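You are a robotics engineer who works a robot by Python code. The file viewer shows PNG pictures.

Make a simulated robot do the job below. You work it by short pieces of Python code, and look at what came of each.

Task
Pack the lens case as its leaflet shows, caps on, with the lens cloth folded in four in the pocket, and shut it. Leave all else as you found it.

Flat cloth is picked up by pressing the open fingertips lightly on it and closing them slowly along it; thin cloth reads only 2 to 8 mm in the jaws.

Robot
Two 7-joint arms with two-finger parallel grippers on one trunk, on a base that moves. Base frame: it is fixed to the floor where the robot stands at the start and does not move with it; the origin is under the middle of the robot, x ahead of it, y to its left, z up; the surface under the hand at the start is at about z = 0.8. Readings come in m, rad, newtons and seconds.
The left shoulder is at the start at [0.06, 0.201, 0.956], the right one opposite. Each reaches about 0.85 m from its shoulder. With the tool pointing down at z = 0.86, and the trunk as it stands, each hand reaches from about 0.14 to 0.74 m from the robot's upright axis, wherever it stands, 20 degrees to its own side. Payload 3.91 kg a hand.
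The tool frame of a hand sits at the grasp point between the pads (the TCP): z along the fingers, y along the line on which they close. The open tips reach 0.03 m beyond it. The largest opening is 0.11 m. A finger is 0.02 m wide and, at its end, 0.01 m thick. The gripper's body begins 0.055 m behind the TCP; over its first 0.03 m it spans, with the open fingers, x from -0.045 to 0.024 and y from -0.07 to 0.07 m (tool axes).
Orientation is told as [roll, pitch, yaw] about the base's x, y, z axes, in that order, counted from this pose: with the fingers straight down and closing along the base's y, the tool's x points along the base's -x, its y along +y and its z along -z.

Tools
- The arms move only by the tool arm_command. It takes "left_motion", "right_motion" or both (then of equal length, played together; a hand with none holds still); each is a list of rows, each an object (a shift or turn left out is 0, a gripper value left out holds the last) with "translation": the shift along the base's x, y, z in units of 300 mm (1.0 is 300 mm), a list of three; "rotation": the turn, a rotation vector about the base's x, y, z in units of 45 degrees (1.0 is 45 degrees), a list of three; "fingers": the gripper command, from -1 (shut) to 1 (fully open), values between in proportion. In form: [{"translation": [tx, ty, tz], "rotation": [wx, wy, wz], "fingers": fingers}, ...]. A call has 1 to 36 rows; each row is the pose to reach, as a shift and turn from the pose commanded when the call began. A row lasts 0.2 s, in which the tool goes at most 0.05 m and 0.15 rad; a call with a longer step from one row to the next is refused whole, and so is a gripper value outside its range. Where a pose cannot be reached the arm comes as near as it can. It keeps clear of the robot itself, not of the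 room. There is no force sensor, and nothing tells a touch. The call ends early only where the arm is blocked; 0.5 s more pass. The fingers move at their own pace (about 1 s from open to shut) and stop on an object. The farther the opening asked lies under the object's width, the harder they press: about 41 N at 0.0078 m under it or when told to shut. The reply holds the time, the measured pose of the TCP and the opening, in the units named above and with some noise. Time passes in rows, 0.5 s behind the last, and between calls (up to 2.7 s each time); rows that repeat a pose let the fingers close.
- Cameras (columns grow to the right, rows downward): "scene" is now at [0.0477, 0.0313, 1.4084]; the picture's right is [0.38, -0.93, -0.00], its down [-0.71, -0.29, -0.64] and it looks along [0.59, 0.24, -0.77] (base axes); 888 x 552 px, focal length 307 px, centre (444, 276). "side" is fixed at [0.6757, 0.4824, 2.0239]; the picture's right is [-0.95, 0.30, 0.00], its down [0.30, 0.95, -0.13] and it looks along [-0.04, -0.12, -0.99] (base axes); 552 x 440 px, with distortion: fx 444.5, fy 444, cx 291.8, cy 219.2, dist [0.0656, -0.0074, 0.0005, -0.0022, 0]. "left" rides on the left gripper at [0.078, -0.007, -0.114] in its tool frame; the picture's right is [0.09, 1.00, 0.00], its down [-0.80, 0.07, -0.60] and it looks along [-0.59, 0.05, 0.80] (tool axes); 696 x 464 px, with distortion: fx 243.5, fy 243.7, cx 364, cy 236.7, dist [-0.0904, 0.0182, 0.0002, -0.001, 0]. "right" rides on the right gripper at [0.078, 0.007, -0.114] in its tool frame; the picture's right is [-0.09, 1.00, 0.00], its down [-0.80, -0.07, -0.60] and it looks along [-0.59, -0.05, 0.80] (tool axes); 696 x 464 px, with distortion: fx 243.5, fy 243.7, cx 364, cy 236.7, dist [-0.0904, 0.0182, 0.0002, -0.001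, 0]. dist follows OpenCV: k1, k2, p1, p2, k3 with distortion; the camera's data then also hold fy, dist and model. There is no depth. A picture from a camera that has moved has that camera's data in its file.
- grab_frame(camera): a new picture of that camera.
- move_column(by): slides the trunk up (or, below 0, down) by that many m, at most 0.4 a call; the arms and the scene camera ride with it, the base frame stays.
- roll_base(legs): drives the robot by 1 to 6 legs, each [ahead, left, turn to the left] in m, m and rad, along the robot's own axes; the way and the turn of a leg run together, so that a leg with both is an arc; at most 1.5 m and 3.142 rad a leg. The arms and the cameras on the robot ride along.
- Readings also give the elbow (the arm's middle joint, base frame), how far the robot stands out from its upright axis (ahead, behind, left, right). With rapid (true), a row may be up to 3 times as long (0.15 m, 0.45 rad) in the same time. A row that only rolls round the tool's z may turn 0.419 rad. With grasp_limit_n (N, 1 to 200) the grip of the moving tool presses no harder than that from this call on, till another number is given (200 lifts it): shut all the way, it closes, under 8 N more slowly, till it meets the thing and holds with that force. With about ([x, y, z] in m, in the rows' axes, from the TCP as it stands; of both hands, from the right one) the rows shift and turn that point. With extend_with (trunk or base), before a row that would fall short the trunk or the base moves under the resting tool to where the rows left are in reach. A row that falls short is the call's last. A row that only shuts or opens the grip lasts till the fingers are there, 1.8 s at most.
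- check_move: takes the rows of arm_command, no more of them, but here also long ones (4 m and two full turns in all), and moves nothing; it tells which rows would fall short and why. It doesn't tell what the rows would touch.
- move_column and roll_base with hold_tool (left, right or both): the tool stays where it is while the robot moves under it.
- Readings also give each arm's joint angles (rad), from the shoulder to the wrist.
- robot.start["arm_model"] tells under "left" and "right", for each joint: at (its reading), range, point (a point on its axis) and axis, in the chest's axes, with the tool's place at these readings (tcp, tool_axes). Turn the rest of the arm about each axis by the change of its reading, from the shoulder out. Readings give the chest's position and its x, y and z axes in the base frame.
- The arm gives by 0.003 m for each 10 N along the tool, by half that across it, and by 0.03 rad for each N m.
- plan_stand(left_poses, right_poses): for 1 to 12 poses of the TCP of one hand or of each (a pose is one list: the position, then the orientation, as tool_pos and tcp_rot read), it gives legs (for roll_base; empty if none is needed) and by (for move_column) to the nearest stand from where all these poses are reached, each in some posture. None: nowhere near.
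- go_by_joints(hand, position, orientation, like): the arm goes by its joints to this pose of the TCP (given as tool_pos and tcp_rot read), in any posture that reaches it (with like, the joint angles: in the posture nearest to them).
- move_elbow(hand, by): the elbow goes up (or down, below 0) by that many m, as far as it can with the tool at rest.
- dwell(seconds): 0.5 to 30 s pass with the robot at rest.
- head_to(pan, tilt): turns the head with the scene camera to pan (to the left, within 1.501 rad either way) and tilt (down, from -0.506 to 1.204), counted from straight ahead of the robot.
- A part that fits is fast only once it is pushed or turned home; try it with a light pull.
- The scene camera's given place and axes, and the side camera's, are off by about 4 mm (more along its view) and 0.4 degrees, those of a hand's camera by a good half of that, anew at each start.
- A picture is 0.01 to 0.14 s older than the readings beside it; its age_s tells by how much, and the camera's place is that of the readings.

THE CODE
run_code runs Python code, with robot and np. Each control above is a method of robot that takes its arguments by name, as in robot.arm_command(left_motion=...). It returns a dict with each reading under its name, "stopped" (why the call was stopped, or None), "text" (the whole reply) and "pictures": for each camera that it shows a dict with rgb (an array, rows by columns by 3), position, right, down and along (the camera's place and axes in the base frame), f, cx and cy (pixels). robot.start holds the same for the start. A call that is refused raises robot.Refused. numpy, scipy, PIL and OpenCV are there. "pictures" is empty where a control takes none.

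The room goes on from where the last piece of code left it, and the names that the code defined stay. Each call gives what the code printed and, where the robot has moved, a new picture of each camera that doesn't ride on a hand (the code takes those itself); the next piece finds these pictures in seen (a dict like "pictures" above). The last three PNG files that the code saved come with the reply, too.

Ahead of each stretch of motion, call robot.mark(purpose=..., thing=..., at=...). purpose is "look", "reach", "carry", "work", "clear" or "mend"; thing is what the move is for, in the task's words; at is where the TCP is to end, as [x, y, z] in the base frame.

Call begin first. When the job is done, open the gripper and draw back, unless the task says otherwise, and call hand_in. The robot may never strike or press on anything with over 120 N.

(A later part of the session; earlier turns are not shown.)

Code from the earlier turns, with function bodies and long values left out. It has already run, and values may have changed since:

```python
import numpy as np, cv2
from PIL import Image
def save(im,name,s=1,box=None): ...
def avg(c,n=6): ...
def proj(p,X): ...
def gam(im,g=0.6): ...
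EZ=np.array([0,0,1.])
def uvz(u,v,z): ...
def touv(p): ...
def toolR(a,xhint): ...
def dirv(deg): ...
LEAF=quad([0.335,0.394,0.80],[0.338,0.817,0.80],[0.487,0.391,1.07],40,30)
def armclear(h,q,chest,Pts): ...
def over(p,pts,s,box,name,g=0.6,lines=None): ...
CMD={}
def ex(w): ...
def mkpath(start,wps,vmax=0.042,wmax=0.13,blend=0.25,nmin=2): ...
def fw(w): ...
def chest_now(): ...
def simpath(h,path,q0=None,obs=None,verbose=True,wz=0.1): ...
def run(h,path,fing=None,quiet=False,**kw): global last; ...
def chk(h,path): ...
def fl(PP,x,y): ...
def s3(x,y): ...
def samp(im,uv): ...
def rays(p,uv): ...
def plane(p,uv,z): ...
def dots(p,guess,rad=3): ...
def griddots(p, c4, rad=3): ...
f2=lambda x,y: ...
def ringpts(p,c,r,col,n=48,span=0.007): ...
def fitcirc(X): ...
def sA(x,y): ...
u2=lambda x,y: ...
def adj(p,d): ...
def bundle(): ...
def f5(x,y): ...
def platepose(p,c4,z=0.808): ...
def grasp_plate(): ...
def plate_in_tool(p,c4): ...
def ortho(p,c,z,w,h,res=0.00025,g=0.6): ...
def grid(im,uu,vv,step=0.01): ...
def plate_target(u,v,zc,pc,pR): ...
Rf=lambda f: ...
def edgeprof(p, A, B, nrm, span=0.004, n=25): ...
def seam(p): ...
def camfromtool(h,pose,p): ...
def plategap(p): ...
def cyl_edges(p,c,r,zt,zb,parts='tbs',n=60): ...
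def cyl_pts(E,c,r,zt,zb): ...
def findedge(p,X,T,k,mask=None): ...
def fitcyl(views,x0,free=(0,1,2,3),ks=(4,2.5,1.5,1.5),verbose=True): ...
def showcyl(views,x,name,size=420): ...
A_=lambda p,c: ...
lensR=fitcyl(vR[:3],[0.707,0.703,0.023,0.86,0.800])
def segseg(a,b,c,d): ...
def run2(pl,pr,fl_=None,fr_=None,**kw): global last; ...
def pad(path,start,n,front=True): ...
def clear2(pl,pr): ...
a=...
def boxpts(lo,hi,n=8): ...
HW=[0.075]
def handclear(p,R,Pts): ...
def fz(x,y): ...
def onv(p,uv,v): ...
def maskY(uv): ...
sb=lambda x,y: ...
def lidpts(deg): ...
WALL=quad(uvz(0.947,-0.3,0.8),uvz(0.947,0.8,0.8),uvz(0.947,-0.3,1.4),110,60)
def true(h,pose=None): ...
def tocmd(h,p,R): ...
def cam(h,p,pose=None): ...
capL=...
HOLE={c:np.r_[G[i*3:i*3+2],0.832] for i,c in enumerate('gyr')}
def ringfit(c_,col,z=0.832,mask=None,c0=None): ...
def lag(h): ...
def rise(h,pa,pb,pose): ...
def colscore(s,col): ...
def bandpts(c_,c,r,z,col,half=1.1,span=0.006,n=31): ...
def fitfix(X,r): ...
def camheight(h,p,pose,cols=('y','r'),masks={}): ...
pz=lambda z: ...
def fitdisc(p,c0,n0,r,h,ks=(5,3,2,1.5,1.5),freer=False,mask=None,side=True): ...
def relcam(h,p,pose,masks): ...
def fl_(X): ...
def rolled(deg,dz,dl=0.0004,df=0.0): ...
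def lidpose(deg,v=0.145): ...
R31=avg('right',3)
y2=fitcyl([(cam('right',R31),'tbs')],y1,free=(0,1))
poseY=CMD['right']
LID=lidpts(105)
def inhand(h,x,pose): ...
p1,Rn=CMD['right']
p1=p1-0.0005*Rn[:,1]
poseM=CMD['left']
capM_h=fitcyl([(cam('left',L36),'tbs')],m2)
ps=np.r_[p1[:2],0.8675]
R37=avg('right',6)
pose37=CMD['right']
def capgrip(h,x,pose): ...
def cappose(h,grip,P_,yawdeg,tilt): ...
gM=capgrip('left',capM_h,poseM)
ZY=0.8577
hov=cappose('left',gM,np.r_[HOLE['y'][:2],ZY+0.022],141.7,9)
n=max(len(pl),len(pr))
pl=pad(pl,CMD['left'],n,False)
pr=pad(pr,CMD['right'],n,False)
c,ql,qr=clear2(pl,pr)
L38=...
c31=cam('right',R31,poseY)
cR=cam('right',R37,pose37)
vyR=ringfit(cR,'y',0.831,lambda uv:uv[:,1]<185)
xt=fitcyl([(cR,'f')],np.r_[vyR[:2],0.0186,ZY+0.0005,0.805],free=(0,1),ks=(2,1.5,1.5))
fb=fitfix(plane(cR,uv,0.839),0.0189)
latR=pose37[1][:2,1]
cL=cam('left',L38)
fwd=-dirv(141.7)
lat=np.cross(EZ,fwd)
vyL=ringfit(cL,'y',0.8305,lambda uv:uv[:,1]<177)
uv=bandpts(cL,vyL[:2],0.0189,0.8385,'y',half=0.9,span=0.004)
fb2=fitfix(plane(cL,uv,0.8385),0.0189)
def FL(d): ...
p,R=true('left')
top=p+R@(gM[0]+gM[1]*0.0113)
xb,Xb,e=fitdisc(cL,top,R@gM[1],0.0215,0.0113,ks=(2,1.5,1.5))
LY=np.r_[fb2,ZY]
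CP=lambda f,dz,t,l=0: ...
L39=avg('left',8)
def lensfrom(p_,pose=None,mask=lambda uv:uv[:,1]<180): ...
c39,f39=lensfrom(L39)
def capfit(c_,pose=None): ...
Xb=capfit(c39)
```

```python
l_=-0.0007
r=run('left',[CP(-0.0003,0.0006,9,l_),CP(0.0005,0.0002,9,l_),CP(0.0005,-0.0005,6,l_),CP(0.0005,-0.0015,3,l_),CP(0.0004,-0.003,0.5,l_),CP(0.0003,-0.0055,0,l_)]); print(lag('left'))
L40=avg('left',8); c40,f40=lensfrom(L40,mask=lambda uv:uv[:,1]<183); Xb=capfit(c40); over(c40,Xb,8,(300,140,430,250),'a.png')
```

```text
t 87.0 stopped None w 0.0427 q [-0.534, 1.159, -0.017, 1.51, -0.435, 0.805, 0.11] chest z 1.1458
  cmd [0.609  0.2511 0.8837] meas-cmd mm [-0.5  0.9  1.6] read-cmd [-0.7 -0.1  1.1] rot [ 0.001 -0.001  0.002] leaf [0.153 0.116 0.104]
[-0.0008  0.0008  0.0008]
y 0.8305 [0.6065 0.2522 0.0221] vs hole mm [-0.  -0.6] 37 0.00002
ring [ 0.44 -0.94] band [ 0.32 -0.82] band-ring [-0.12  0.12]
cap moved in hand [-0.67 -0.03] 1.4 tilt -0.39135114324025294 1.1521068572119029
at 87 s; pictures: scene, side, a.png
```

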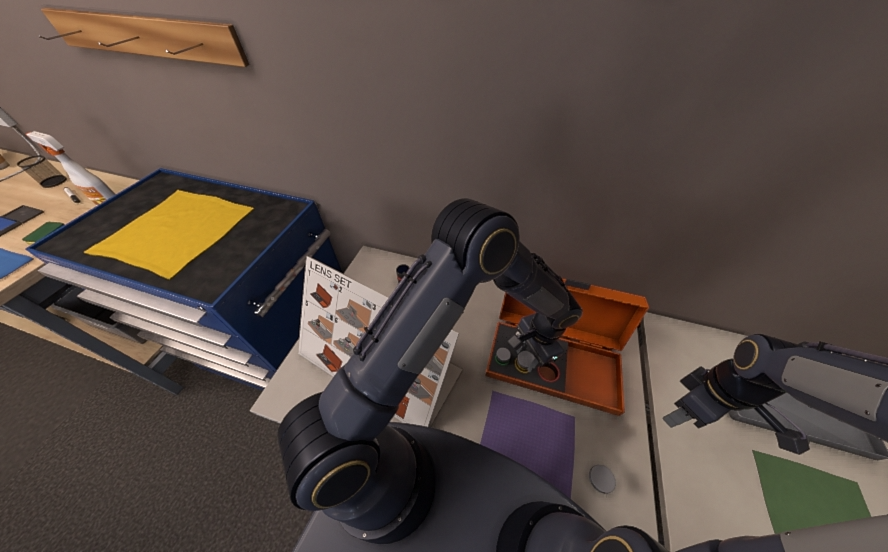

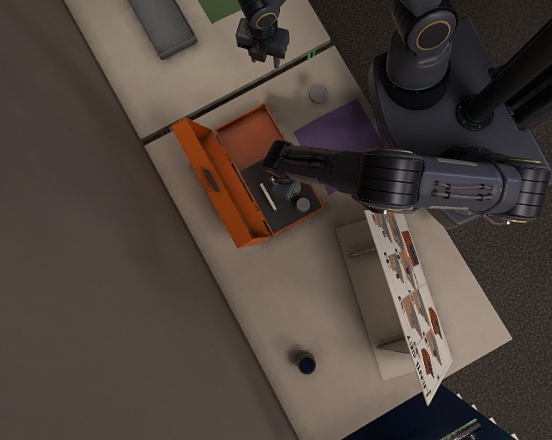

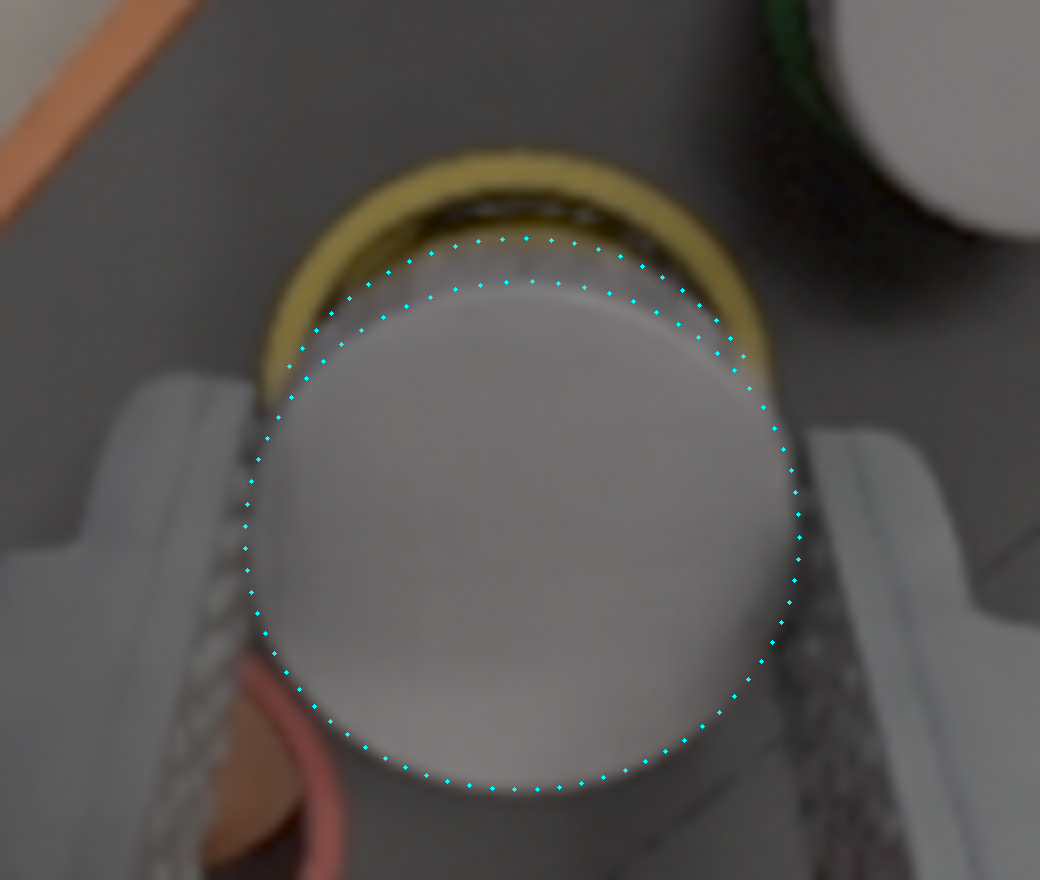

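```python
r=run('left',[CP(0.0003,dz,0,l_) for dz in (-0.009,-0.0125,-0.016,-0.0185)]); lg=lag('left'); print(lg)
L41=avg('left',6)
seat=-0.0185+lg[2]
r=run('left',[CP(0.0003,dz,0,l_) for dz in (seat-0.003,seat+0.002,seat+0.005)]); print(lag('left'))
L42=avg('left',6)
Image.fromarray(np.hstack([over(L41,None,9,(322,140,408,210),None),over(L42,None,9,(322,140,408,210),None)])).save('a.png')
```

```text
t 88.1 stopped None w 0.0431 q [-0.534, 1.169, -0.017, 1.497, -0.435, 0.806, 0.108] chest z 1.146
  cmd [0.609  0.2511 0.8707] meas-cmd mm [-0.1 -0.4 11.6] read-cmd [ 0.8 -0.7 11.8] rot [ 0.004 -0.003 -0.   ] leaf [0.152 0.115 0.105]
[ 0.0002 -0.0001  0.0112]
t 89.1 stopped None w 0.0427 q [-0.536, 1.155, -0.016, 1.511, -0.433, 0.806, 0.11] chest z 1.1458
  cmd [0.609  0.2511 0.8869] meas-cmd mm [-1.4  0.6 -0.9] read-cmd [ 0.5 -2.1  0.1] rot [-0.    -0.003  0.001] leaf [0.154 0.117 0.104]
[-0.0007 -0.0003 -0.0009]
at 89 s; pictures: scene, side, a.png
```

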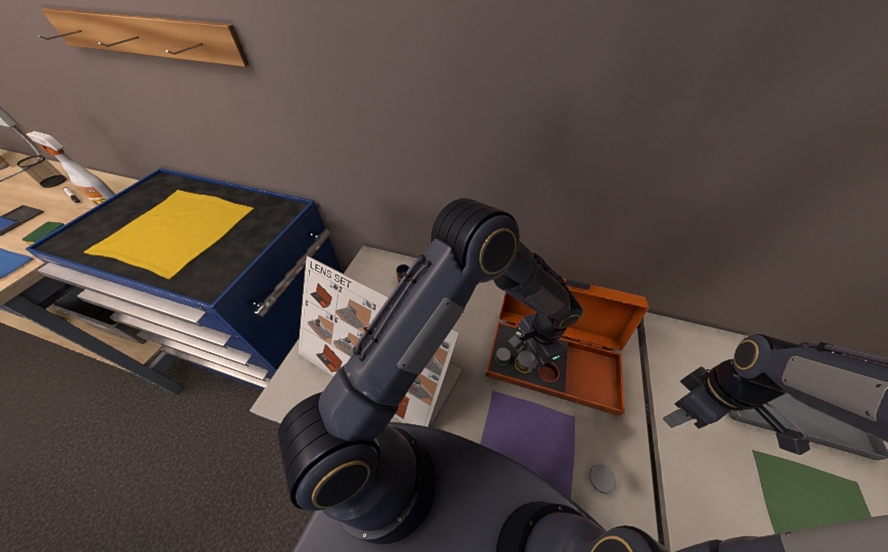

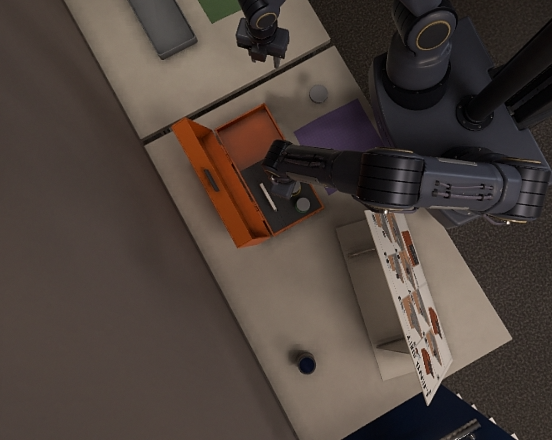

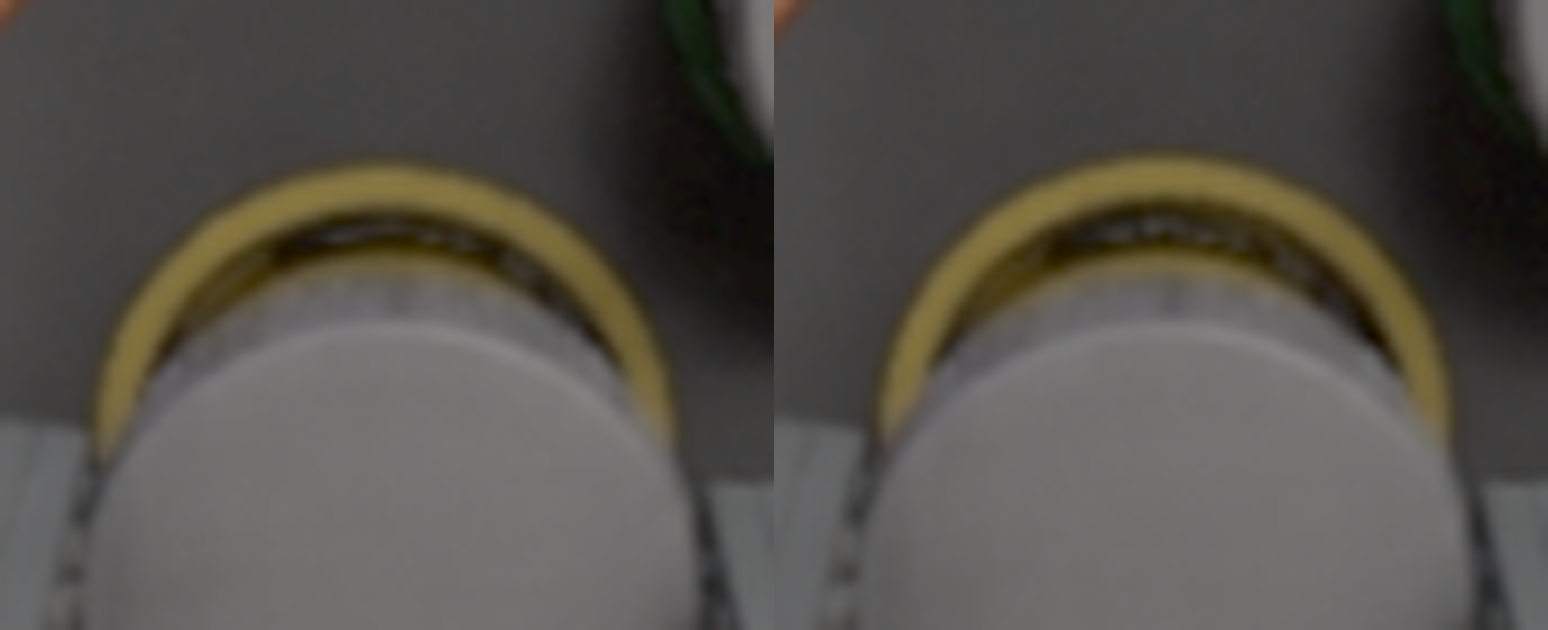

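```python
def prof(p,c,rr,angs):
    im=p['rgb'].astype(float); uv=np.stack([c[0]+rr[:,None]*np.sin(angs)[None],c[1]-rr[:,None]*np.cos(angs)[None]],-1); return samp(im,uv).mean(1)
rr=np.arange(22,42,0.5)
for nm,p_ in (('slid',L40),('press',L41),('pull',L42)):
    s=prof(p_,(365,197),rr,np.linspace(-0.25,0.25,15)); print(nm,np.round(colscore(s,'y')).astype(int))
print(np.round(rr,1))
R42=avg('right',8); cr=cam('right',R42); u,v=proj(cr,np.r_[HOLE['y'][:2],0.85])[0]; print(u,v); u=int(u);v=int(v)
save(gam(R42,0.55)[::-1,::-1],'a.png',10,(695-u-45,463-v-35,695-u+45,463-v+35))
```

```text
slid [ 0  0  0  1  1  2  3  5  8 12 17 21 24 25 23 20 16 12 10  8  8 10 14 20 27 35 42 46 49 48 44 37 30 22 14  9  5  3  2  1]
press [ 0  0  0  0  0  1  3  6  9 14 19 23 27 27 26 23 18 14 10  8  7  8 11 15 21 29 37 44 49 51 51 47 40 32 24 16 10  6  3  2]
pull [ 0 -1 -1 -1  0  1  2  5 10 15 21 27 31 32 30 26 21 16 11  9  7  7  8 10 12 17 22 29 36 43 48 51 50 46 40 31 23 15  9  6]
[22.  22.5 23.  23.5 24.  24.5 25.  25.5 26.  26.5 27.  27.5 28.  28.5 29.  29.5 30.  30.5 31.  31.5 32.  32.5 33.  33.5 34.  34.5 35.  35.5 36.
 36.5 37.  37.5 38.  38.5 39.  39.5 40.  40.5 41.  41.5]
459.5544222877653 296.7628715341923
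at 89 s; pictures: a.png
```

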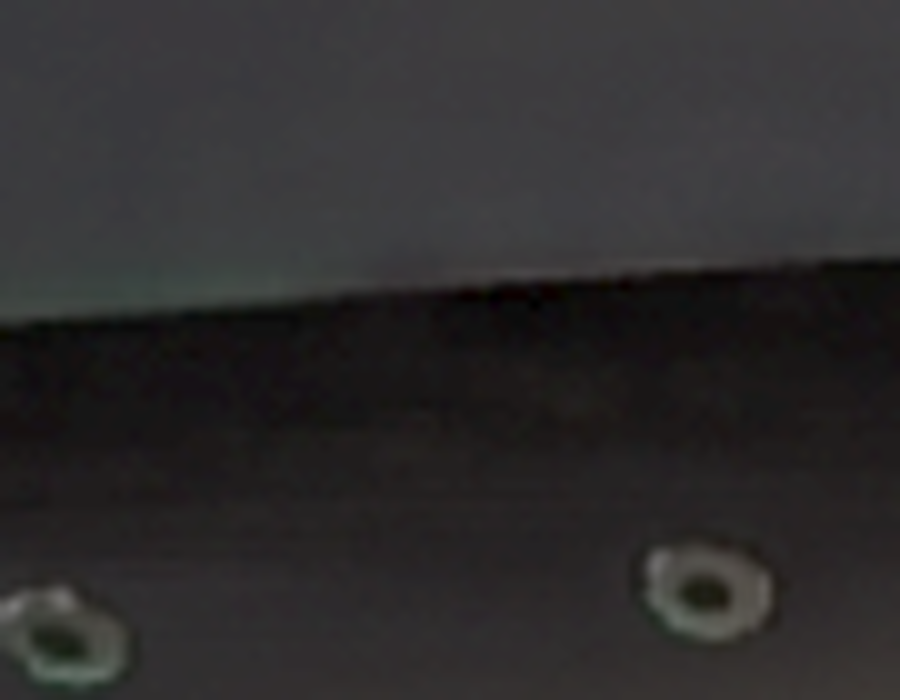

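```python
sd_=CP(0.0003,seat-0.0008,0,l_)
robot.mark(purpose='clear',thing='middle cap',at=list(sd_[0]))
r=run('left',[sd_,sd_],fing=[None,fw(0.053)])
RRd=toolR(-EZ,dirv(180)); pRd=np.r_[lensR[:2],0.8635]
HW[0]=0.05
pl=mkpath(sd_,[(sd_[0]+[0,0,0.075],None),(np.array([0.675,0.50,0.985]),toolR(-EZ,dirv(160))),(pRd+[0,-0.01,0.10],RRd),(pRd+[0,0,0.055],RRd)])
qs=simpath('left',pl,verbose=False); ch=chest_now()
cl=np.array([np.r_[armclear('left',q,ch,LEAF),armclear('left',q,ch,LID).min(),armclear('left',q,ch,WALL).min()] for q in qs]); print(cl.min(0),len(pl))
if cl.min()>0.025:
    robot.mark(purpose='reach',thing='red lens',at=list(pRd))
    r=run('left',pl,fing=[None]*3+[fw(0.07)]*(len(pl)-3))
    L43=avg('left',6); cL=cam('left',L43); z1=fitcyl([(cL,'tbs')],lensR)
    Image.fromarray(np.hstack([over(L43,None,3,(250,90,480,280),None),showcyl([(cL,'tbs')],z1,None,570)])).save('a.png')
```

```text
t 89.9 stopped None w 0.053 q [-0.532, 1.168, -0.019, 1.506, -0.435, 0.798, 0.108] chest z 1.1459
  cmd [0.609  0.2511 0.8811] meas-cmd mm [-0.5 -0.4 -1.1] read-cmd [ 1.1  0.3 -1.1] rot [ 0.001 -0.001 -0.001] leaf [0.151 0.114 0.105]
[0.1398 0.1136 0.0566 0.0569 0.0538] 16
t 94.2 stopped None w 0.07 q [0.276, 1.002, -0.136, 1.03, -0.25, 1.007, -0.337] chest z 1.1453
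  cmd [0.71   0.7052 0.9185] meas-cmd mm [ 1.2  0.3 -0. ] read-cmd [ 2.4 -0.6 -1. ] rot [-0.     0.001  0.001] leaf [0.139 0.113 0.122]
cyl [0.7093 0.705  0.0226 0.858  0.8   ] uv [0.8375 0.5466] med res 0.13 108
at 94 s; pictures: scene, side, a.png
```

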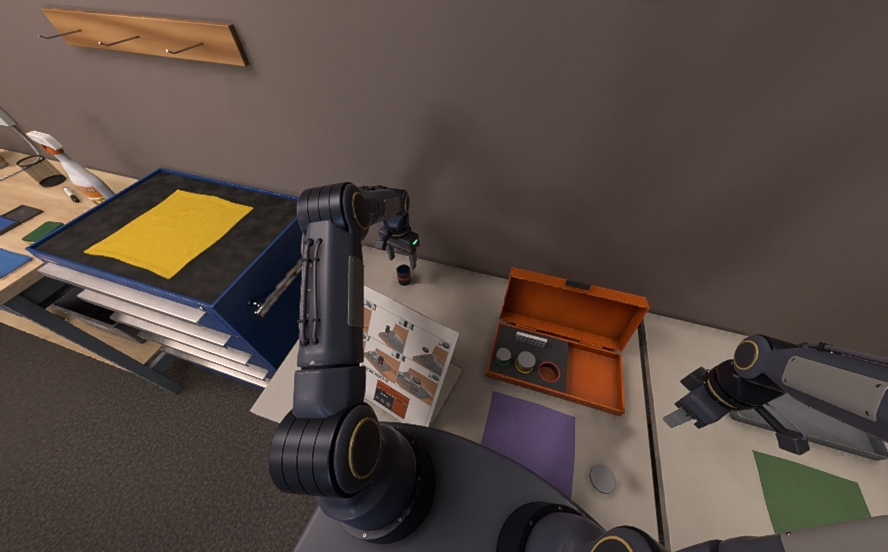

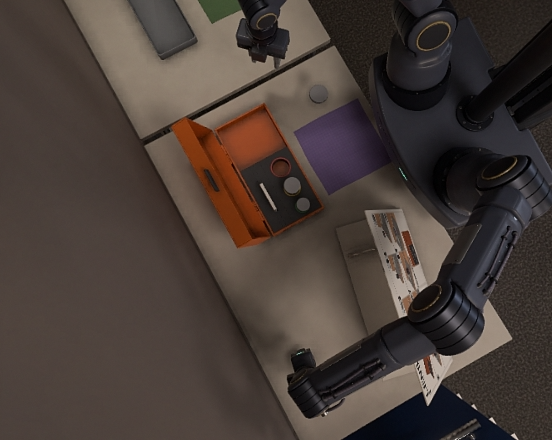

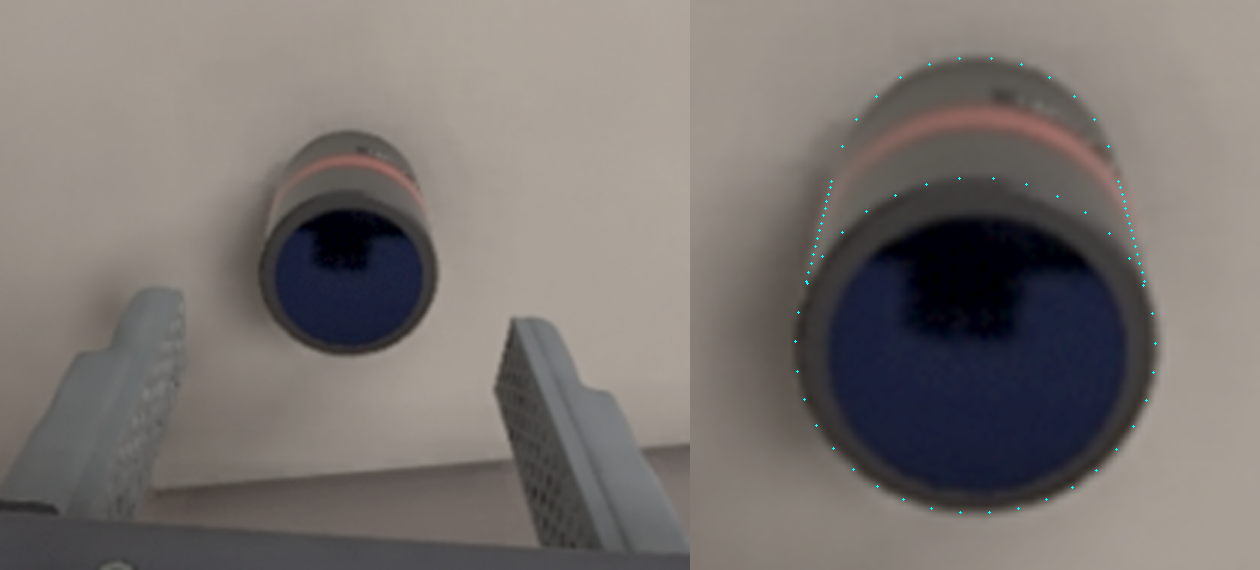

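```python
gL=tocmd('left',np.r_[z1[:2],0.8640],RRd)
r=run('left',mkpath(CMD['left'],[gL],vmax=0.022)); print(lag('left'))
L44=avg('left',3); z2=fitcyl([(cam('left',L44),'tbs')],z1,free=(0,1))
if np.linalg.norm(z2[:2]-z1[:2])<0.002 and lag('left')[2]<0.003:
    r=run('left',[CMD['left']],fing=-1,grasp_limit_n=35)
    L45=avg('left',6); lensR_h=fitcyl([(cam('left',L45),'tbs')],z2); poseR=CMD['left']
    fR=inhand('left',lensR_h,poseR); print(fR)
    RR2=toolR(-EZ,dirv(141.7)); tRd=tocmd('left',np.r_[HOLE['r'][:2],0.832+0.010]-RR2@fR,RR2)
    pl=mkpath(CMD['left'],[(CMD['left'][0]+[0,-0.005,0.09],None),(np.array([0.675,0.48,0.985]),toolR(-EZ,dirv(160))),(tRd[0]+[0,0.01,0.065],tRd[1]),tRd])
    qs=simpath('left',pl,verbose=False); ch=chest_now()
    cl=np.array([np.r_[armclear('left',q,ch,LEAF),armclear('left',q,ch,LID).min()] for q in qs]); print(cl.min(0),len(pl)); print(np.round([touv(p) for p,_ in pl[-7:]],3))
    if cl.min()>0.025 and 0.042<r['left_width']<0.047:
        robot.mark(purpose='carry',thing='red lens',at=list(tRd[0]))
        r=run('left',pl); L46=avg('left',6); over(L46,None,5,(270,90,460,280),'a.png')
for yaw in (236.7,260,281.7):
    Rq=toolR(-EZ,dirv(yaw)); pq=mkpath(CMD['right'],[(np.r_[capL[:2],0.90],Rq),(np.r_[capL[:2],0.8315],Rq)])
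    qs=simpath('right',pq,verbose=False); print(yaw,np.round(qs[-3],2),np.round(qs[-1],2)); chk('right',pq)
```

```text
t 95.4 stopped None w 0.07 q [0.309, 1.1, -0.138, 1.014, -0.251, 0.92, -0.339] chest z 1.1453
  cmd [0.7091 0.7054 0.8635] meas-cmd mm [ 0.2 -0.7  0.8] read-cmd [ 0.2 -1.2  0.1] rot [-0.005  0.001 -0.   ] leaf [0.114 0.082 0.134]
[ 0.     -0.0006 -0.0001]
cyl [0.7103 0.7056 0.0226 0.858  0.8   ] uv [0.8386 0.5469] med res 0.26 108
t 96.7 stopped None w 0.0452 q [0.307, 1.098, -0.14, 1.014, -0.251, 0.92, -0.337] chest z 1.1452
  cmd [0.7091 0.7054 0.8635] meas-cmd mm [-0.1 -0.7  1.2] read-cmd [-0.1 -1.2  0.6] rot [-0.004  0.003 -0.   ] leaf [0.114 0.083 0.134]
cyl [0.7111 0.7049 0.0228 0.8565 0.8   ] uv [0.8393 0.546 ] med res 0.15 105
[-0.0019 -0.0001  0.064 ]
[0.124  0.0932 0.0651 0.0483] 18
[[0.701 0.2   0.978]
 [0.686 0.163 0.976]
 [0.67  0.127 0.974]
 [0.654 0.091 0.97 ]
 [0.646 0.069 0.95 ]
 [0.644 0.063 0.919]
 [0.644 0.061 0.906]]
t 101.2 stopped None w 0.0452 q [-0.618, 1.171, 0.014, 1.435, -0.421, 0.787, 0.175] chest z 1.1447
  cmd [0.6182 0.1907 0.9055] meas-cmd mm [ 1.8 -1.   0.7] read-cmd [ 3.5 -0.4 -1.3] rot [-0.    -0.002  0.001] leaf [0.157 0.145 0.14 ]
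236.7 [-0.17  0.72 -0.61  2.48 -0.65 -0.09 -0.51] [-0.13  0.97 -0.62  2.43 -0.59 -0.29 -0.53]
every row is in reach
260 [-0.19  0.73 -0.64  2.48 -0.78 -0.1  -0.79] [-0.17  1.   -0.66  2.43 -0.68 -0.32 -0.82]
every row is in reach
281.7 [-0.22  0.75 -0.67  2.48 -0.91 -0.13 -1.02] [-0.21  1.03 -0.71  2.42 -0.78 -0.35 -1.08]
every row is in reach
at 101 s; pictures: scene, side, a.png
```

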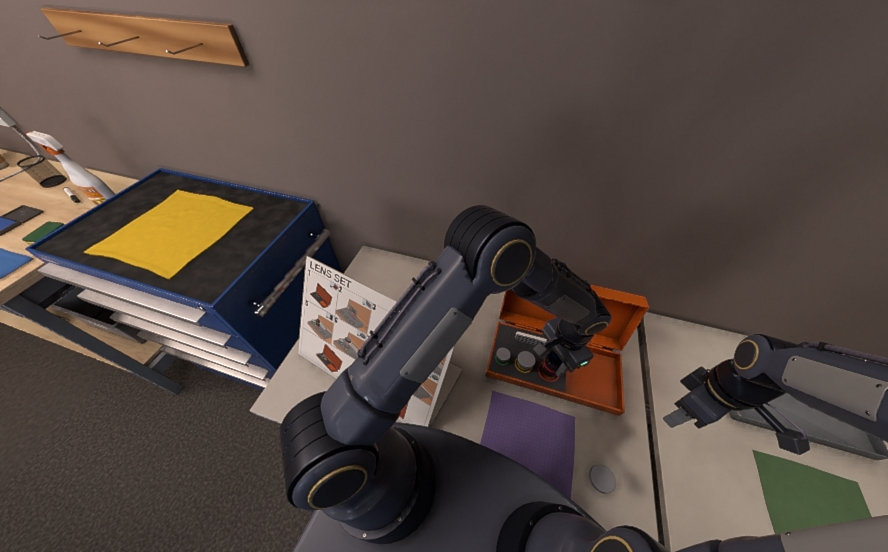

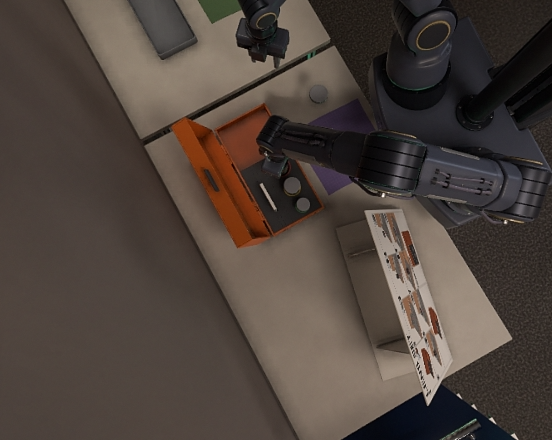

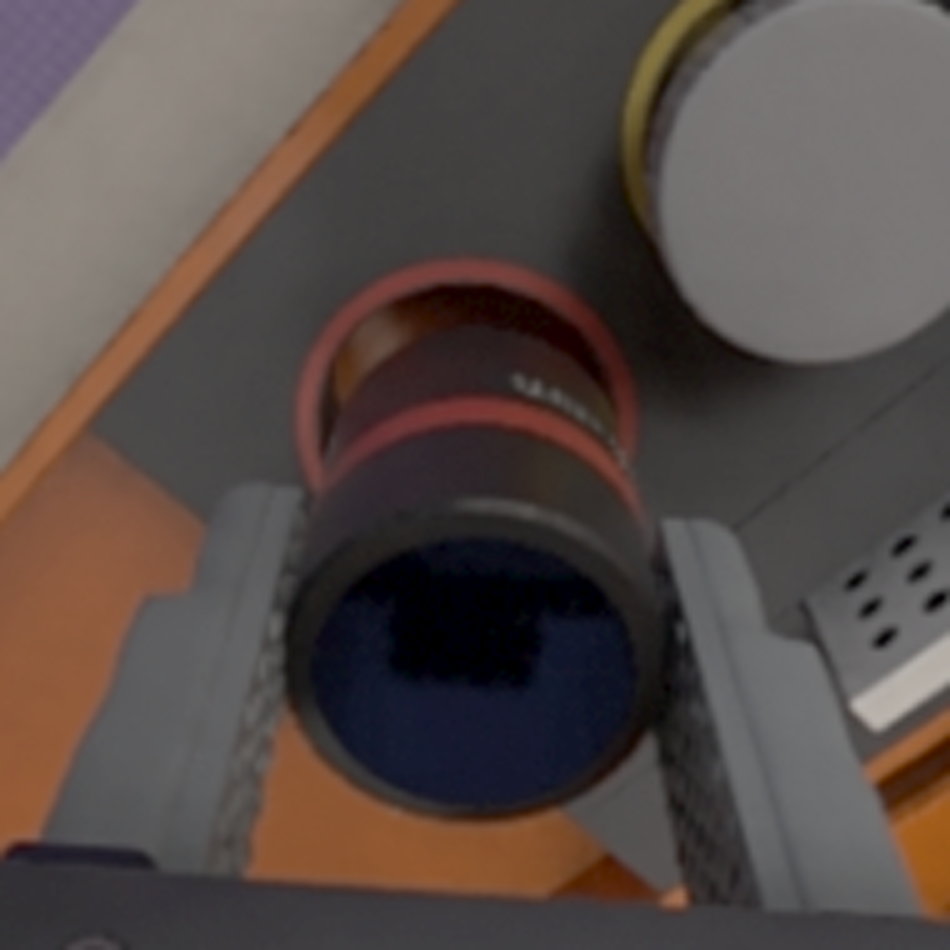

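```python
cL=cam('left',L46)
for z in (0.8305,0.832): vr=ringfit(cL,'r',z,lambda uv:uv[:,1]<174)
vr=ringfit(cL,'r',0.831,lambda uv:uv[:,1]<174)
p,R=true('left'); foot=p+R@fR; print(foot)
xa=fitcyl([(cL,'b')],np.r_[foot[:2],0.0227,foot[2]+0.057,foot[2]],free=(0,1),ks=(1.5,1.5))
xb=fitcyl([(cL,'f')],np.r_[foot[:2],0.0227,foot[2]+0.057,foot[2]],free=(0,1,3),ks=(1.5,1.5))
c45=cam('left',L45,poseR); xa0=fitcyl([(c45,'b')],np.r_[lensR_h[:2],0.0227,0.857,0.8],free=(0,1),ks=(1.5,1.5)); xb0=fitcyl([(c45,'f')],np.r_[lensR_h[:2],0.0227,0.857,0.8],free=(0,1,3),ks=(1.5,1.5))
print('ring-foot',FL(vr[:2]-foot[:2]),'b',FL(xa[:2]-foot[:2]),'top',FL(xb[:2]-foot[:2]),'at grasp b',1000*(xa0[:2]-lensR_h[:2]),'top',1000*(xb0[:2]-lensR_h[:2]))
Image.fromarray(np.hstack([showcyl([(cL,'tbs')],np.r_[foot[:2],0.0227,foot[2]+0.057,foot[2]],None,650),showcyl([(c45,'tbs')],lensR_h,None,650)])).save('a.png')
```

```text
r 0.8305 [0.6173 0.1887 0.0261] vs hole mm [-2.5 -0.4] 43 0.00002
r 0.832 [0.6168 0.189  0.0259] vs hole mm [-3. -0.] 43 0.00002
r 0.831 [0.6171 0.1888 0.026 ] vs hole mm [-2.6 -0.2] 43 0.00002
[0.6197 0.189  0.842 ]
cyl [0.6196 0.1893 0.0227 0.899  0.842 ] uv [0.6451 0.0598] med res 0.14 20
cyl [0.6206 0.1883 0.0227 0.8975 0.842 ] uv [0.6459 0.0585] med res 0.06 30
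cyl [0.7111 0.7049 0.0227 0.857  0.8   ] uv [0.8392 0.5461] med res 0.07 20
cyl [0.7102 0.705  0.0227 0.8577 0.8   ] uv [0.8384 0.5463] med res 0.15 30
ring-foot [-1.92 -1.82] b [-0.29  0.17] top [ 1.15 -0.  ] at grasp b [-0.0714  0.0334] top [-0.9516  0.1081]
at 101 s; pictures: a.png
```

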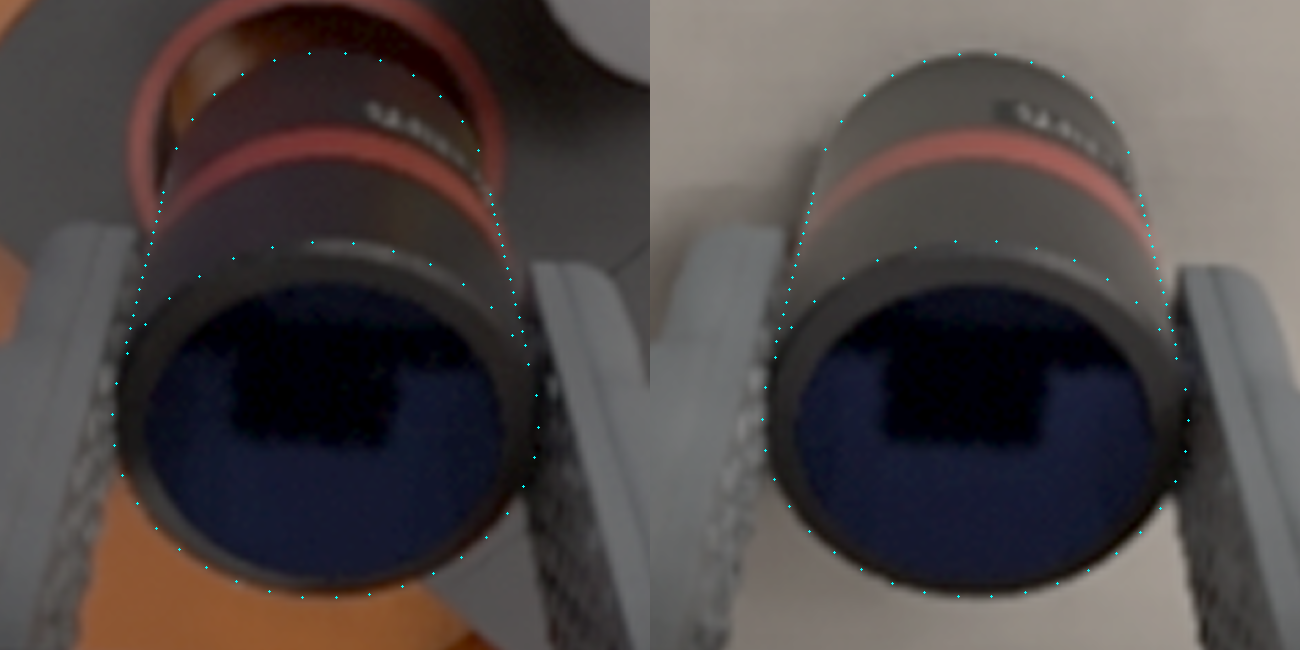

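```python
p0,Rn=CMD['left']; dR=np.r_[(vr[:2]-foot[:2])*0.85,0]
Rq=toolR(-EZ,dirv(236.7)); pq=np.r_[capL[:2],0.8315]
pr=mkpath(CMD['right'],[(pq+[0.02,-0.01,0.09],Rq),(pq+[0,0,0.05],Rq)])
pl=pad([(p0+dR*0.6-[0,0,0.002],Rn),(p0+dR-[0,0,0.005],Rn),(p0+dR-[0,0,0.007],Rn)],None,len(pr),False)
c,ql,qr=clear2(pl,pr); print(np.round(c.min(0),3))
robot.mark(purpose='work',thing='red lens',at=list(p0+dR-[0,0,0.036]))
r=run2(pl,pr,None,fw(0.078))
L47=avg('left',6); R47=avg('right',6)
cL=cam('left',L47); vr=ringfit(cL,'r',0.831,lambda uv:uv[:,1]<175); p,R=true('left'); foot=p+R@fR; print('ring-foot',FL(vr[:2]-foot[:2]))
cR=cam('right',R47); k1=fitcyl([(cR,'tbs')],capL,free=(0,1,2))
Image.fromarray(np.hstack([over(L47,None,4,(270,100,460,280),None),over(R47,None,4,(270,100,460,280),None)])).save('a.png')
```

```text
[0.156 0.142 0.138 0.079 0.327 0.203 0.23 ]
t 102.8 stopped None
left w 0.0452 q [-0.621, 1.18, 0.01, 1.449, -0.424, 0.766, 0.185] 
  cmd [0.6159 0.1905 0.8985] meas-cmd [0.8 1.2 0.8] read-cmd [ 1.6 -0.6  1.2] rot [-0.002 -0.002 -0.001]
right w 0.078 q [-0.208, 0.728, -0.66, 2.492, -0.859, -0.11, -0.309] 
  cmd [0.4511 0.0107 0.8815] meas-cmd [-2.1 -1.2  1.1] read-cmd [ 0.1 -0.4  0.5] rot [-0.002  0.003  0.002]
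r 0.831 [0.6186 0.188  0.026 ] vs hole mm [-1.1 -1. ] 37 0.00003
ring-foot [1.37 0.07]
cyl [0.4536 0.0128 0.0259 0.8095 0.8   ] uv [ 0.4467 -0.0795] med res 0.43 78
at 103 s; pictures: scene, side, a.png
```

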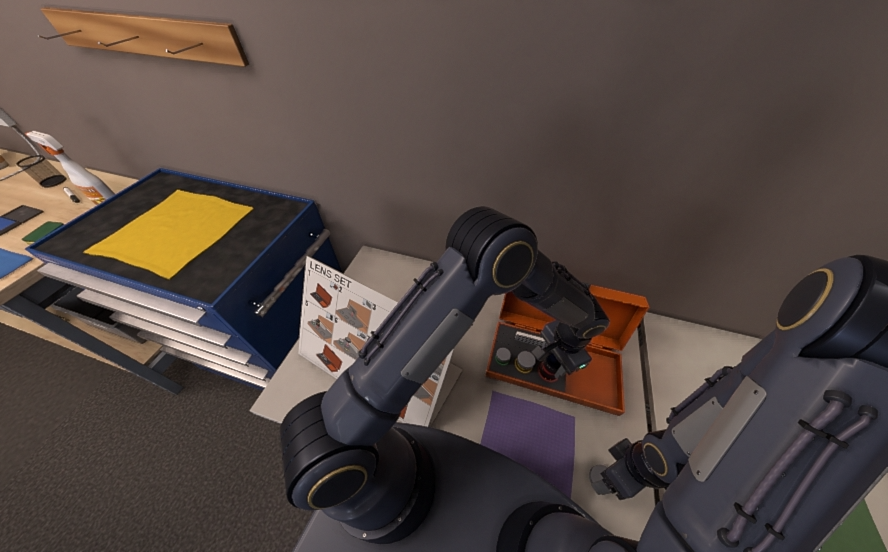

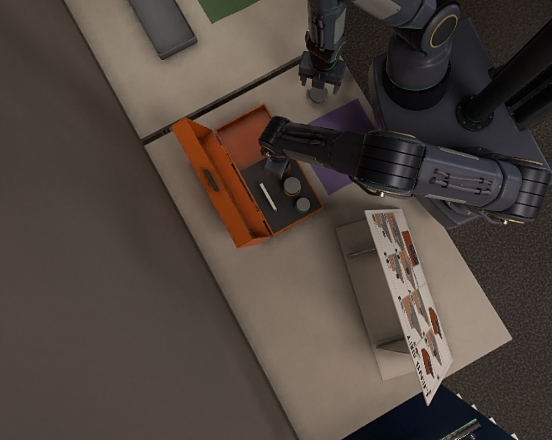

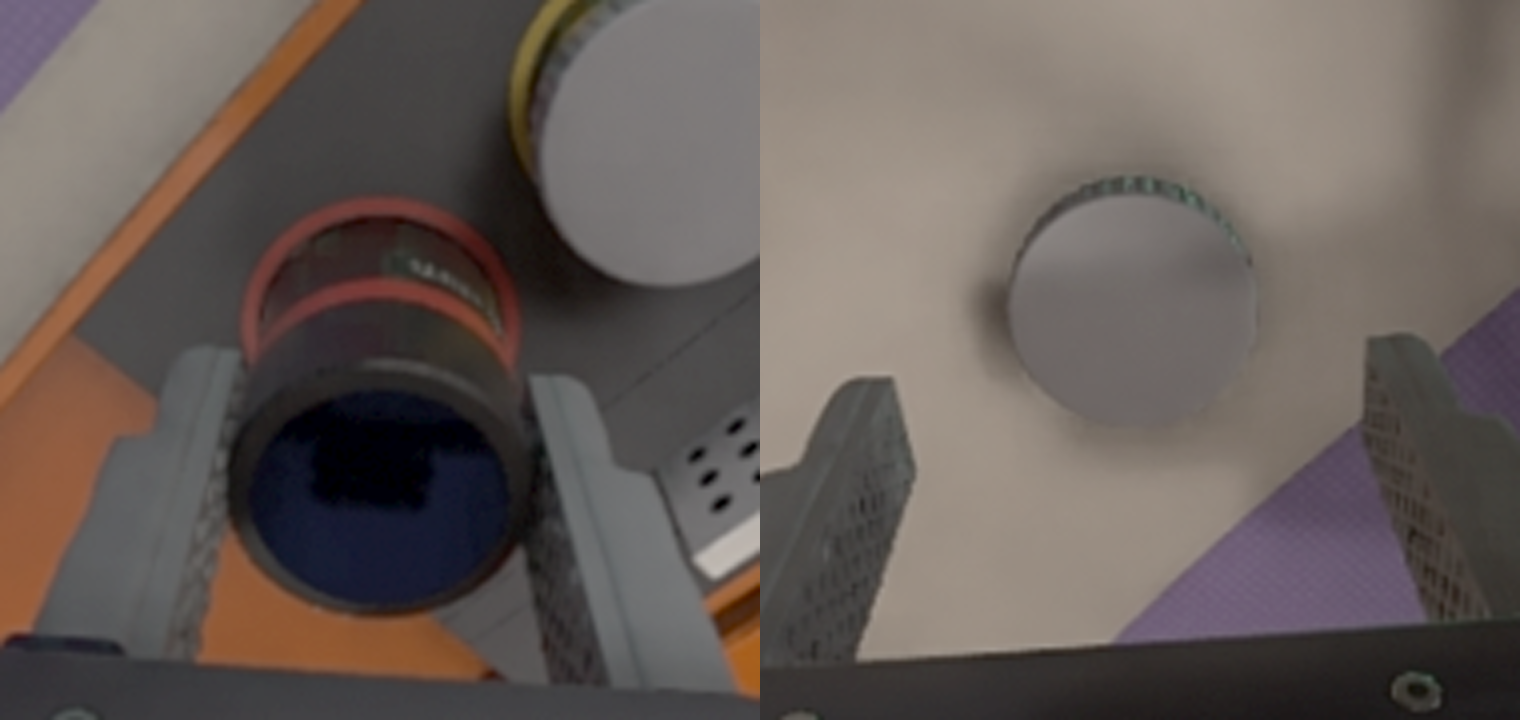

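```python
k1=fitcyl([(cR,'tbs')],k1,free=(0,1,2,3),ks=(2,1.5,1.5))
p0,Rn=CMD['left']; d2=np.r_[(vr[:2]-foot[:2])*0.9,0]
gR=tocmd('right',np.r_[k1[:2],0.8313],Rq)
pr=mkpath(CMD['right'],[gR],vmax=0.022)
pl=pad([(p0+d2-[0,0,dz],Rn) for dz in (0.0005,0.004,0.008,0.011)],None,max(4,len(pr)),False); pr=pad(pr,None,len(pl),False)
r=run2(pl,pr); print(lag('left'),lag('right'))
L48=avg('left',3); R48=avg('right',4); k2=fitcyl([(cam('right',R48),'tbs')],k1,free=(0,1))
Image.fromarray(np.hstack([over(L48,None,4,(270,100,460,280),None),over(R48,None,4,(270,100,460,280),None)])).save('a.png')
```

```text
cyl [0.453  0.0116 0.0252 0.8127 0.8   ] uv [ 0.446  -0.0805] med res 0.23 78
t 104.0 stopped None
left w 0.0452 q [-0.621, 1.204, 0.003, 1.44, -0.429, 0.747, 0.19] 
  cmd [0.6169 0.1898 0.8875] meas-cmd [0.6 0.  0.5] read-cmd [-0.1 -1.9 -0.3] rot [-0.001 -0.004 -0.001]
right w 0.078 q [-0.187, 1.007, -0.679, 2.424, -0.721, -0.328, -0.372] 
  cmd [0.4517 0.0117 0.8308] meas-cmd [-0.3  1.   0.2] read-cmd [ 0.7 -0.7  1.2] rot [-0.002  0.003  0.005]
[ 0.     -0.0005 -0.0004] [-0.0011  0.0002  0.0002]
cyl [0.4515 0.011  0.0252 0.8127 0.8   ] uv [ 0.4443 -0.0808] med res 0.34 84
at 104 s; pictures: scene, side, a.png
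```

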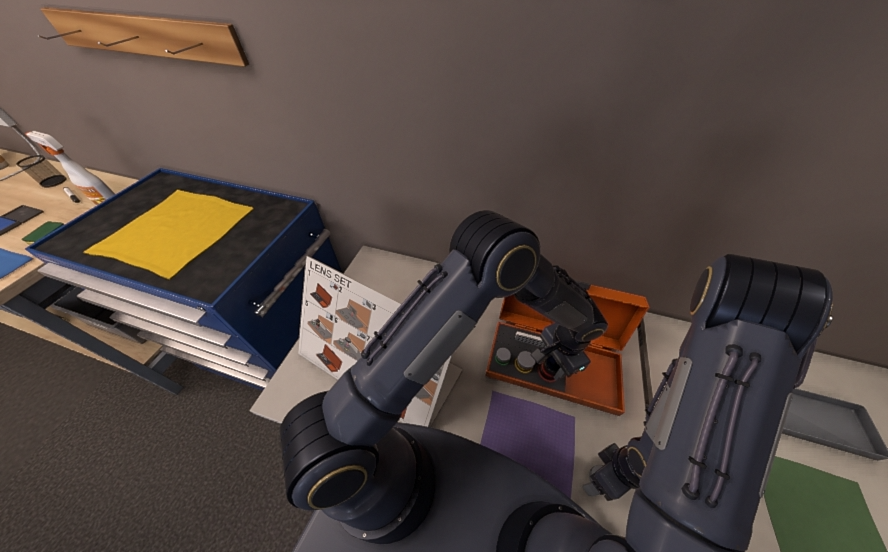

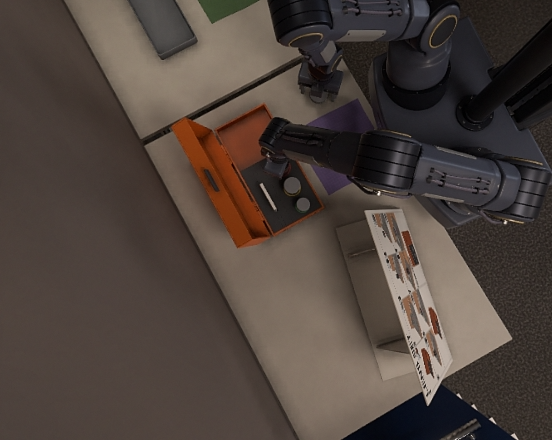

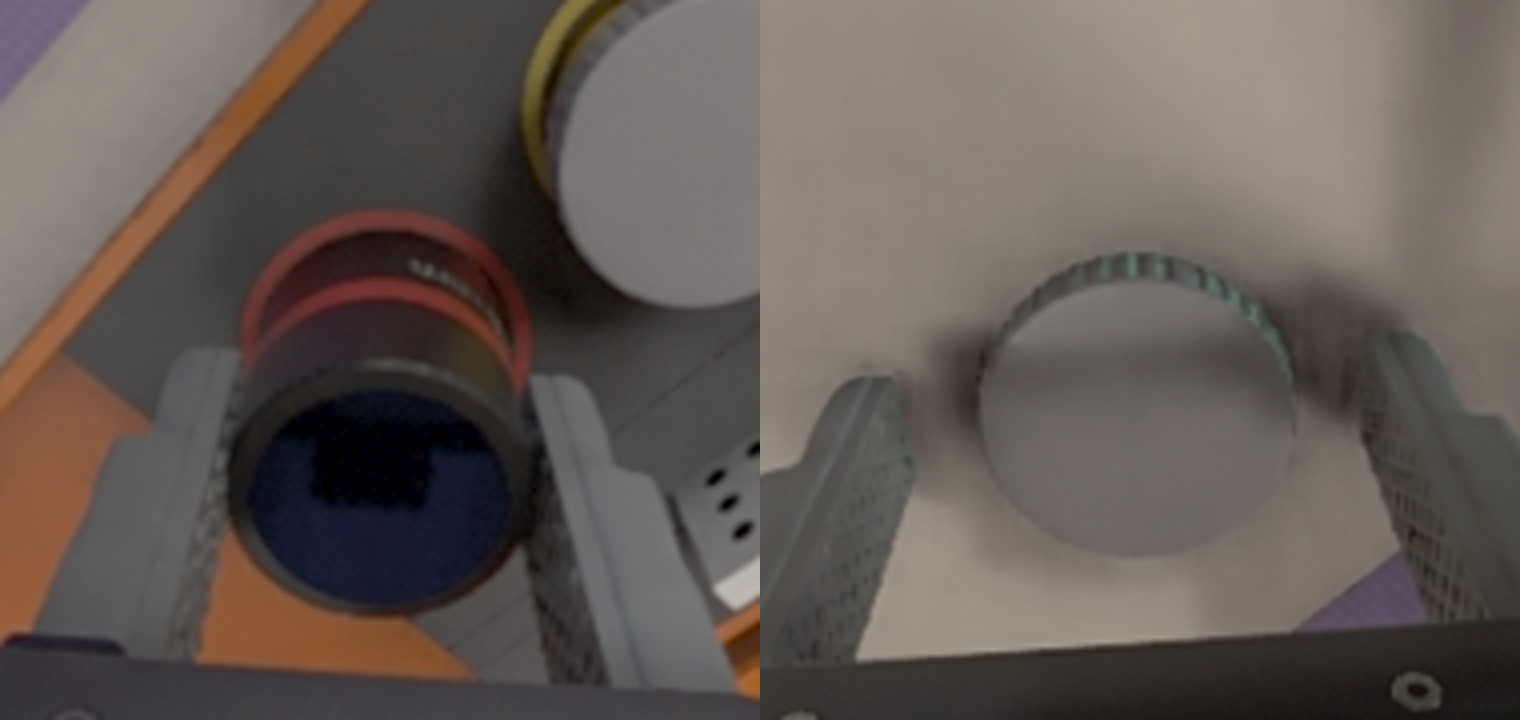

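```python
p1,Rn=CMD['left']; p1=p1+0.0005*Rn[:,1]
pl=[(np.r_[p1[:2],z],Rn) for z in (0.881,0.875,0.870,0.8675,0.8665)]
r=run2(pl,[CMD['right']]*5,None,-1,grasp_limit_n=200); lg=lag('left'); print(lg,lag('right'))
R49=avg('right',6); poseL=CMD['right']; capL_h=fitcyl([(cam('right',R49),'tbs')],k2,ks=(3,2,1.5,1.5))
ZR=0.8575+(0.8665+lg[2]-0.8635); print('lens top',ZR)
if 0.0015<lg[2]<0.0055:
    ps=np.r_[p1[:2],0.869]; robot.mark(purpose='clear',thing='red lens',at=list(ps))
    r=run('left',[(ps,Rn),(ps,Rn)],fing=[fw(0.056),None])
L49=avg('left',6); pose49=CMD['left']
Image.fromarray(np.hstack([over(L49,None,4,(270,100,460,280),None),over(R49,None,4,(270,100,460,280),None),showcyl([(cam('right',R49),'tbs')],capL_h,None,720)])).save('a.png')
```

```text
t 105.4 stopped None
left w 0.045 q [-0.611, 1.248, -0.003, 1.424, -0.433, 0.721, 0.187] 
  cmd [0.6173 0.1902 0.8665] meas-cmd [-0.6 -0.3  3.6] read-cmd [0.4 0.4 3.6] rot [ 0.     0.001 -0.002]
right w 0.0506 q [-0.178, 1.005, -0.674, 2.423, -0.728, -0.326, -0.372] 
  cmd [0.4517 0.0117 0.8308] meas-cmd [ 0.2 -0.6  0.5] read-cmd [ 0.5 -0.5  1.1] rot [0.003 0.001 0.006]
[-0.0003  0.0005  0.0031] [-0.001  -0.0004  0.0003]
cyl [0.453  0.0111 0.0252 0.8116 0.8   ] uv [ 0.4458 -0.081 ] med res 0.19 82
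lens top 0.8636143269111292
t 106.4 stopped None w 0.056 q [-0.613, 1.246, -0.003, 1.428, -0.433, 0.719, 0.188] chest z 1.1458
  cmd [0.6173 0.1902 0.869 ] meas-cmd mm [-0.5  0.1  1.4] read-cmd [ 0.8 -0.2  0.4] rot [ 0.002  0.003 -0.002] leaf [0.144 0.13  0.147]
at 106 s; pictures: scene, side
```

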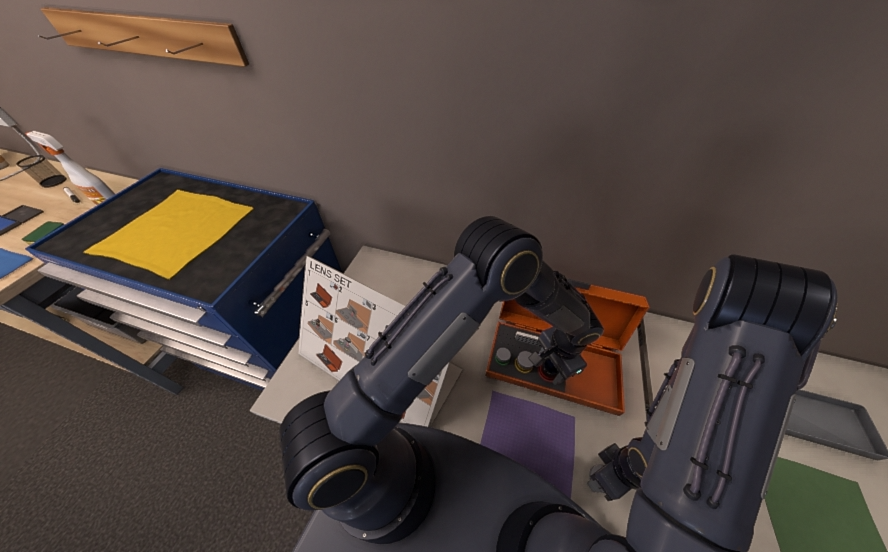

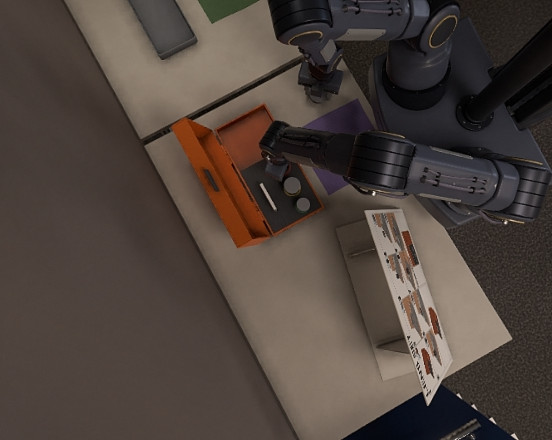

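```python
gLc=capgrip('right',capL_h,poseL); print(gLc)
YR=236.7
hov=cappose('right',gLc,np.r_[HOLE['r'][:2],ZR+0.022],YR,8)
pl=mkpath(CMD['left'],[(CMD['left'][0]+[0,0,0.07],None),(uvz(0.68,0.30,1.09),toolR(-EZ,dirv(165)))])
pr=mkpath(CMD['right'],[(CMD['right'][0]+[0.005,0,0.07],None),(hov[0]+[-0.02,-0.04,0.035],hov[1]),hov],vmax=0.036)
n=max(len(pl),len(pr))+1; pl=pad(pl,CMD['left'],n,False); pr=pad(pr,CMD['right'],n,True)
HW[0]=0.045
c,ql,qr=clear2(pl,pr); print(n,np.round(c.min(0),3),ql[-1],qr[-1])
if c[:,:6].min()>0.025 and c[:,6].min()>0.18:
    robot.mark(purpose='carry',thing='large cap',at=list(hov[0]))
    r=run2(pl,pr)
    R50=avg('right',8)
    Image.fromarray(np.hstack([over(L49,None,5,(305,130,425,270),None),over(R50,None,5,(280,130,450,270),None)])).save('a.png')
```

```text
(array([ 0.0004, -0.0002,  0.0313]), array([ 0.,  0., -1.]))
12 [0.152 0.138 0.062 0.078 0.192 0.093 0.208] [-0.3799  0.4843 -0.1362  1.7117 -0.3151  1.0614  0.0475] [-0.2592  0.7942 -0.1265  1.9481 -0.4497  0.3885 -0.2987]
t 109.9 stopped None
left w 0.056 q [-0.358, 0.478, -0.101, 1.714, -0.332, 1.065, 0.066] 
  cmd [0.605  0.4317 1.09  ] meas-cmd [-0.2  1.3  1.1] read-cmd [-0.2 -1.1  0.8] rot [-0.002 -0.004  0.003]
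right w 0.0506 q [-0.222, 0.782, -0.079, 1.953, -0.524, 0.403, -0.241] 
  cmd [0.616  0.186  0.9161] meas-cmd [-0.9  0.9  0.9] read-cmd [0.2 0.8 0.8] rot [0.001 0.    0.002]
at 110 s; pictures: scene, side, a.png
```

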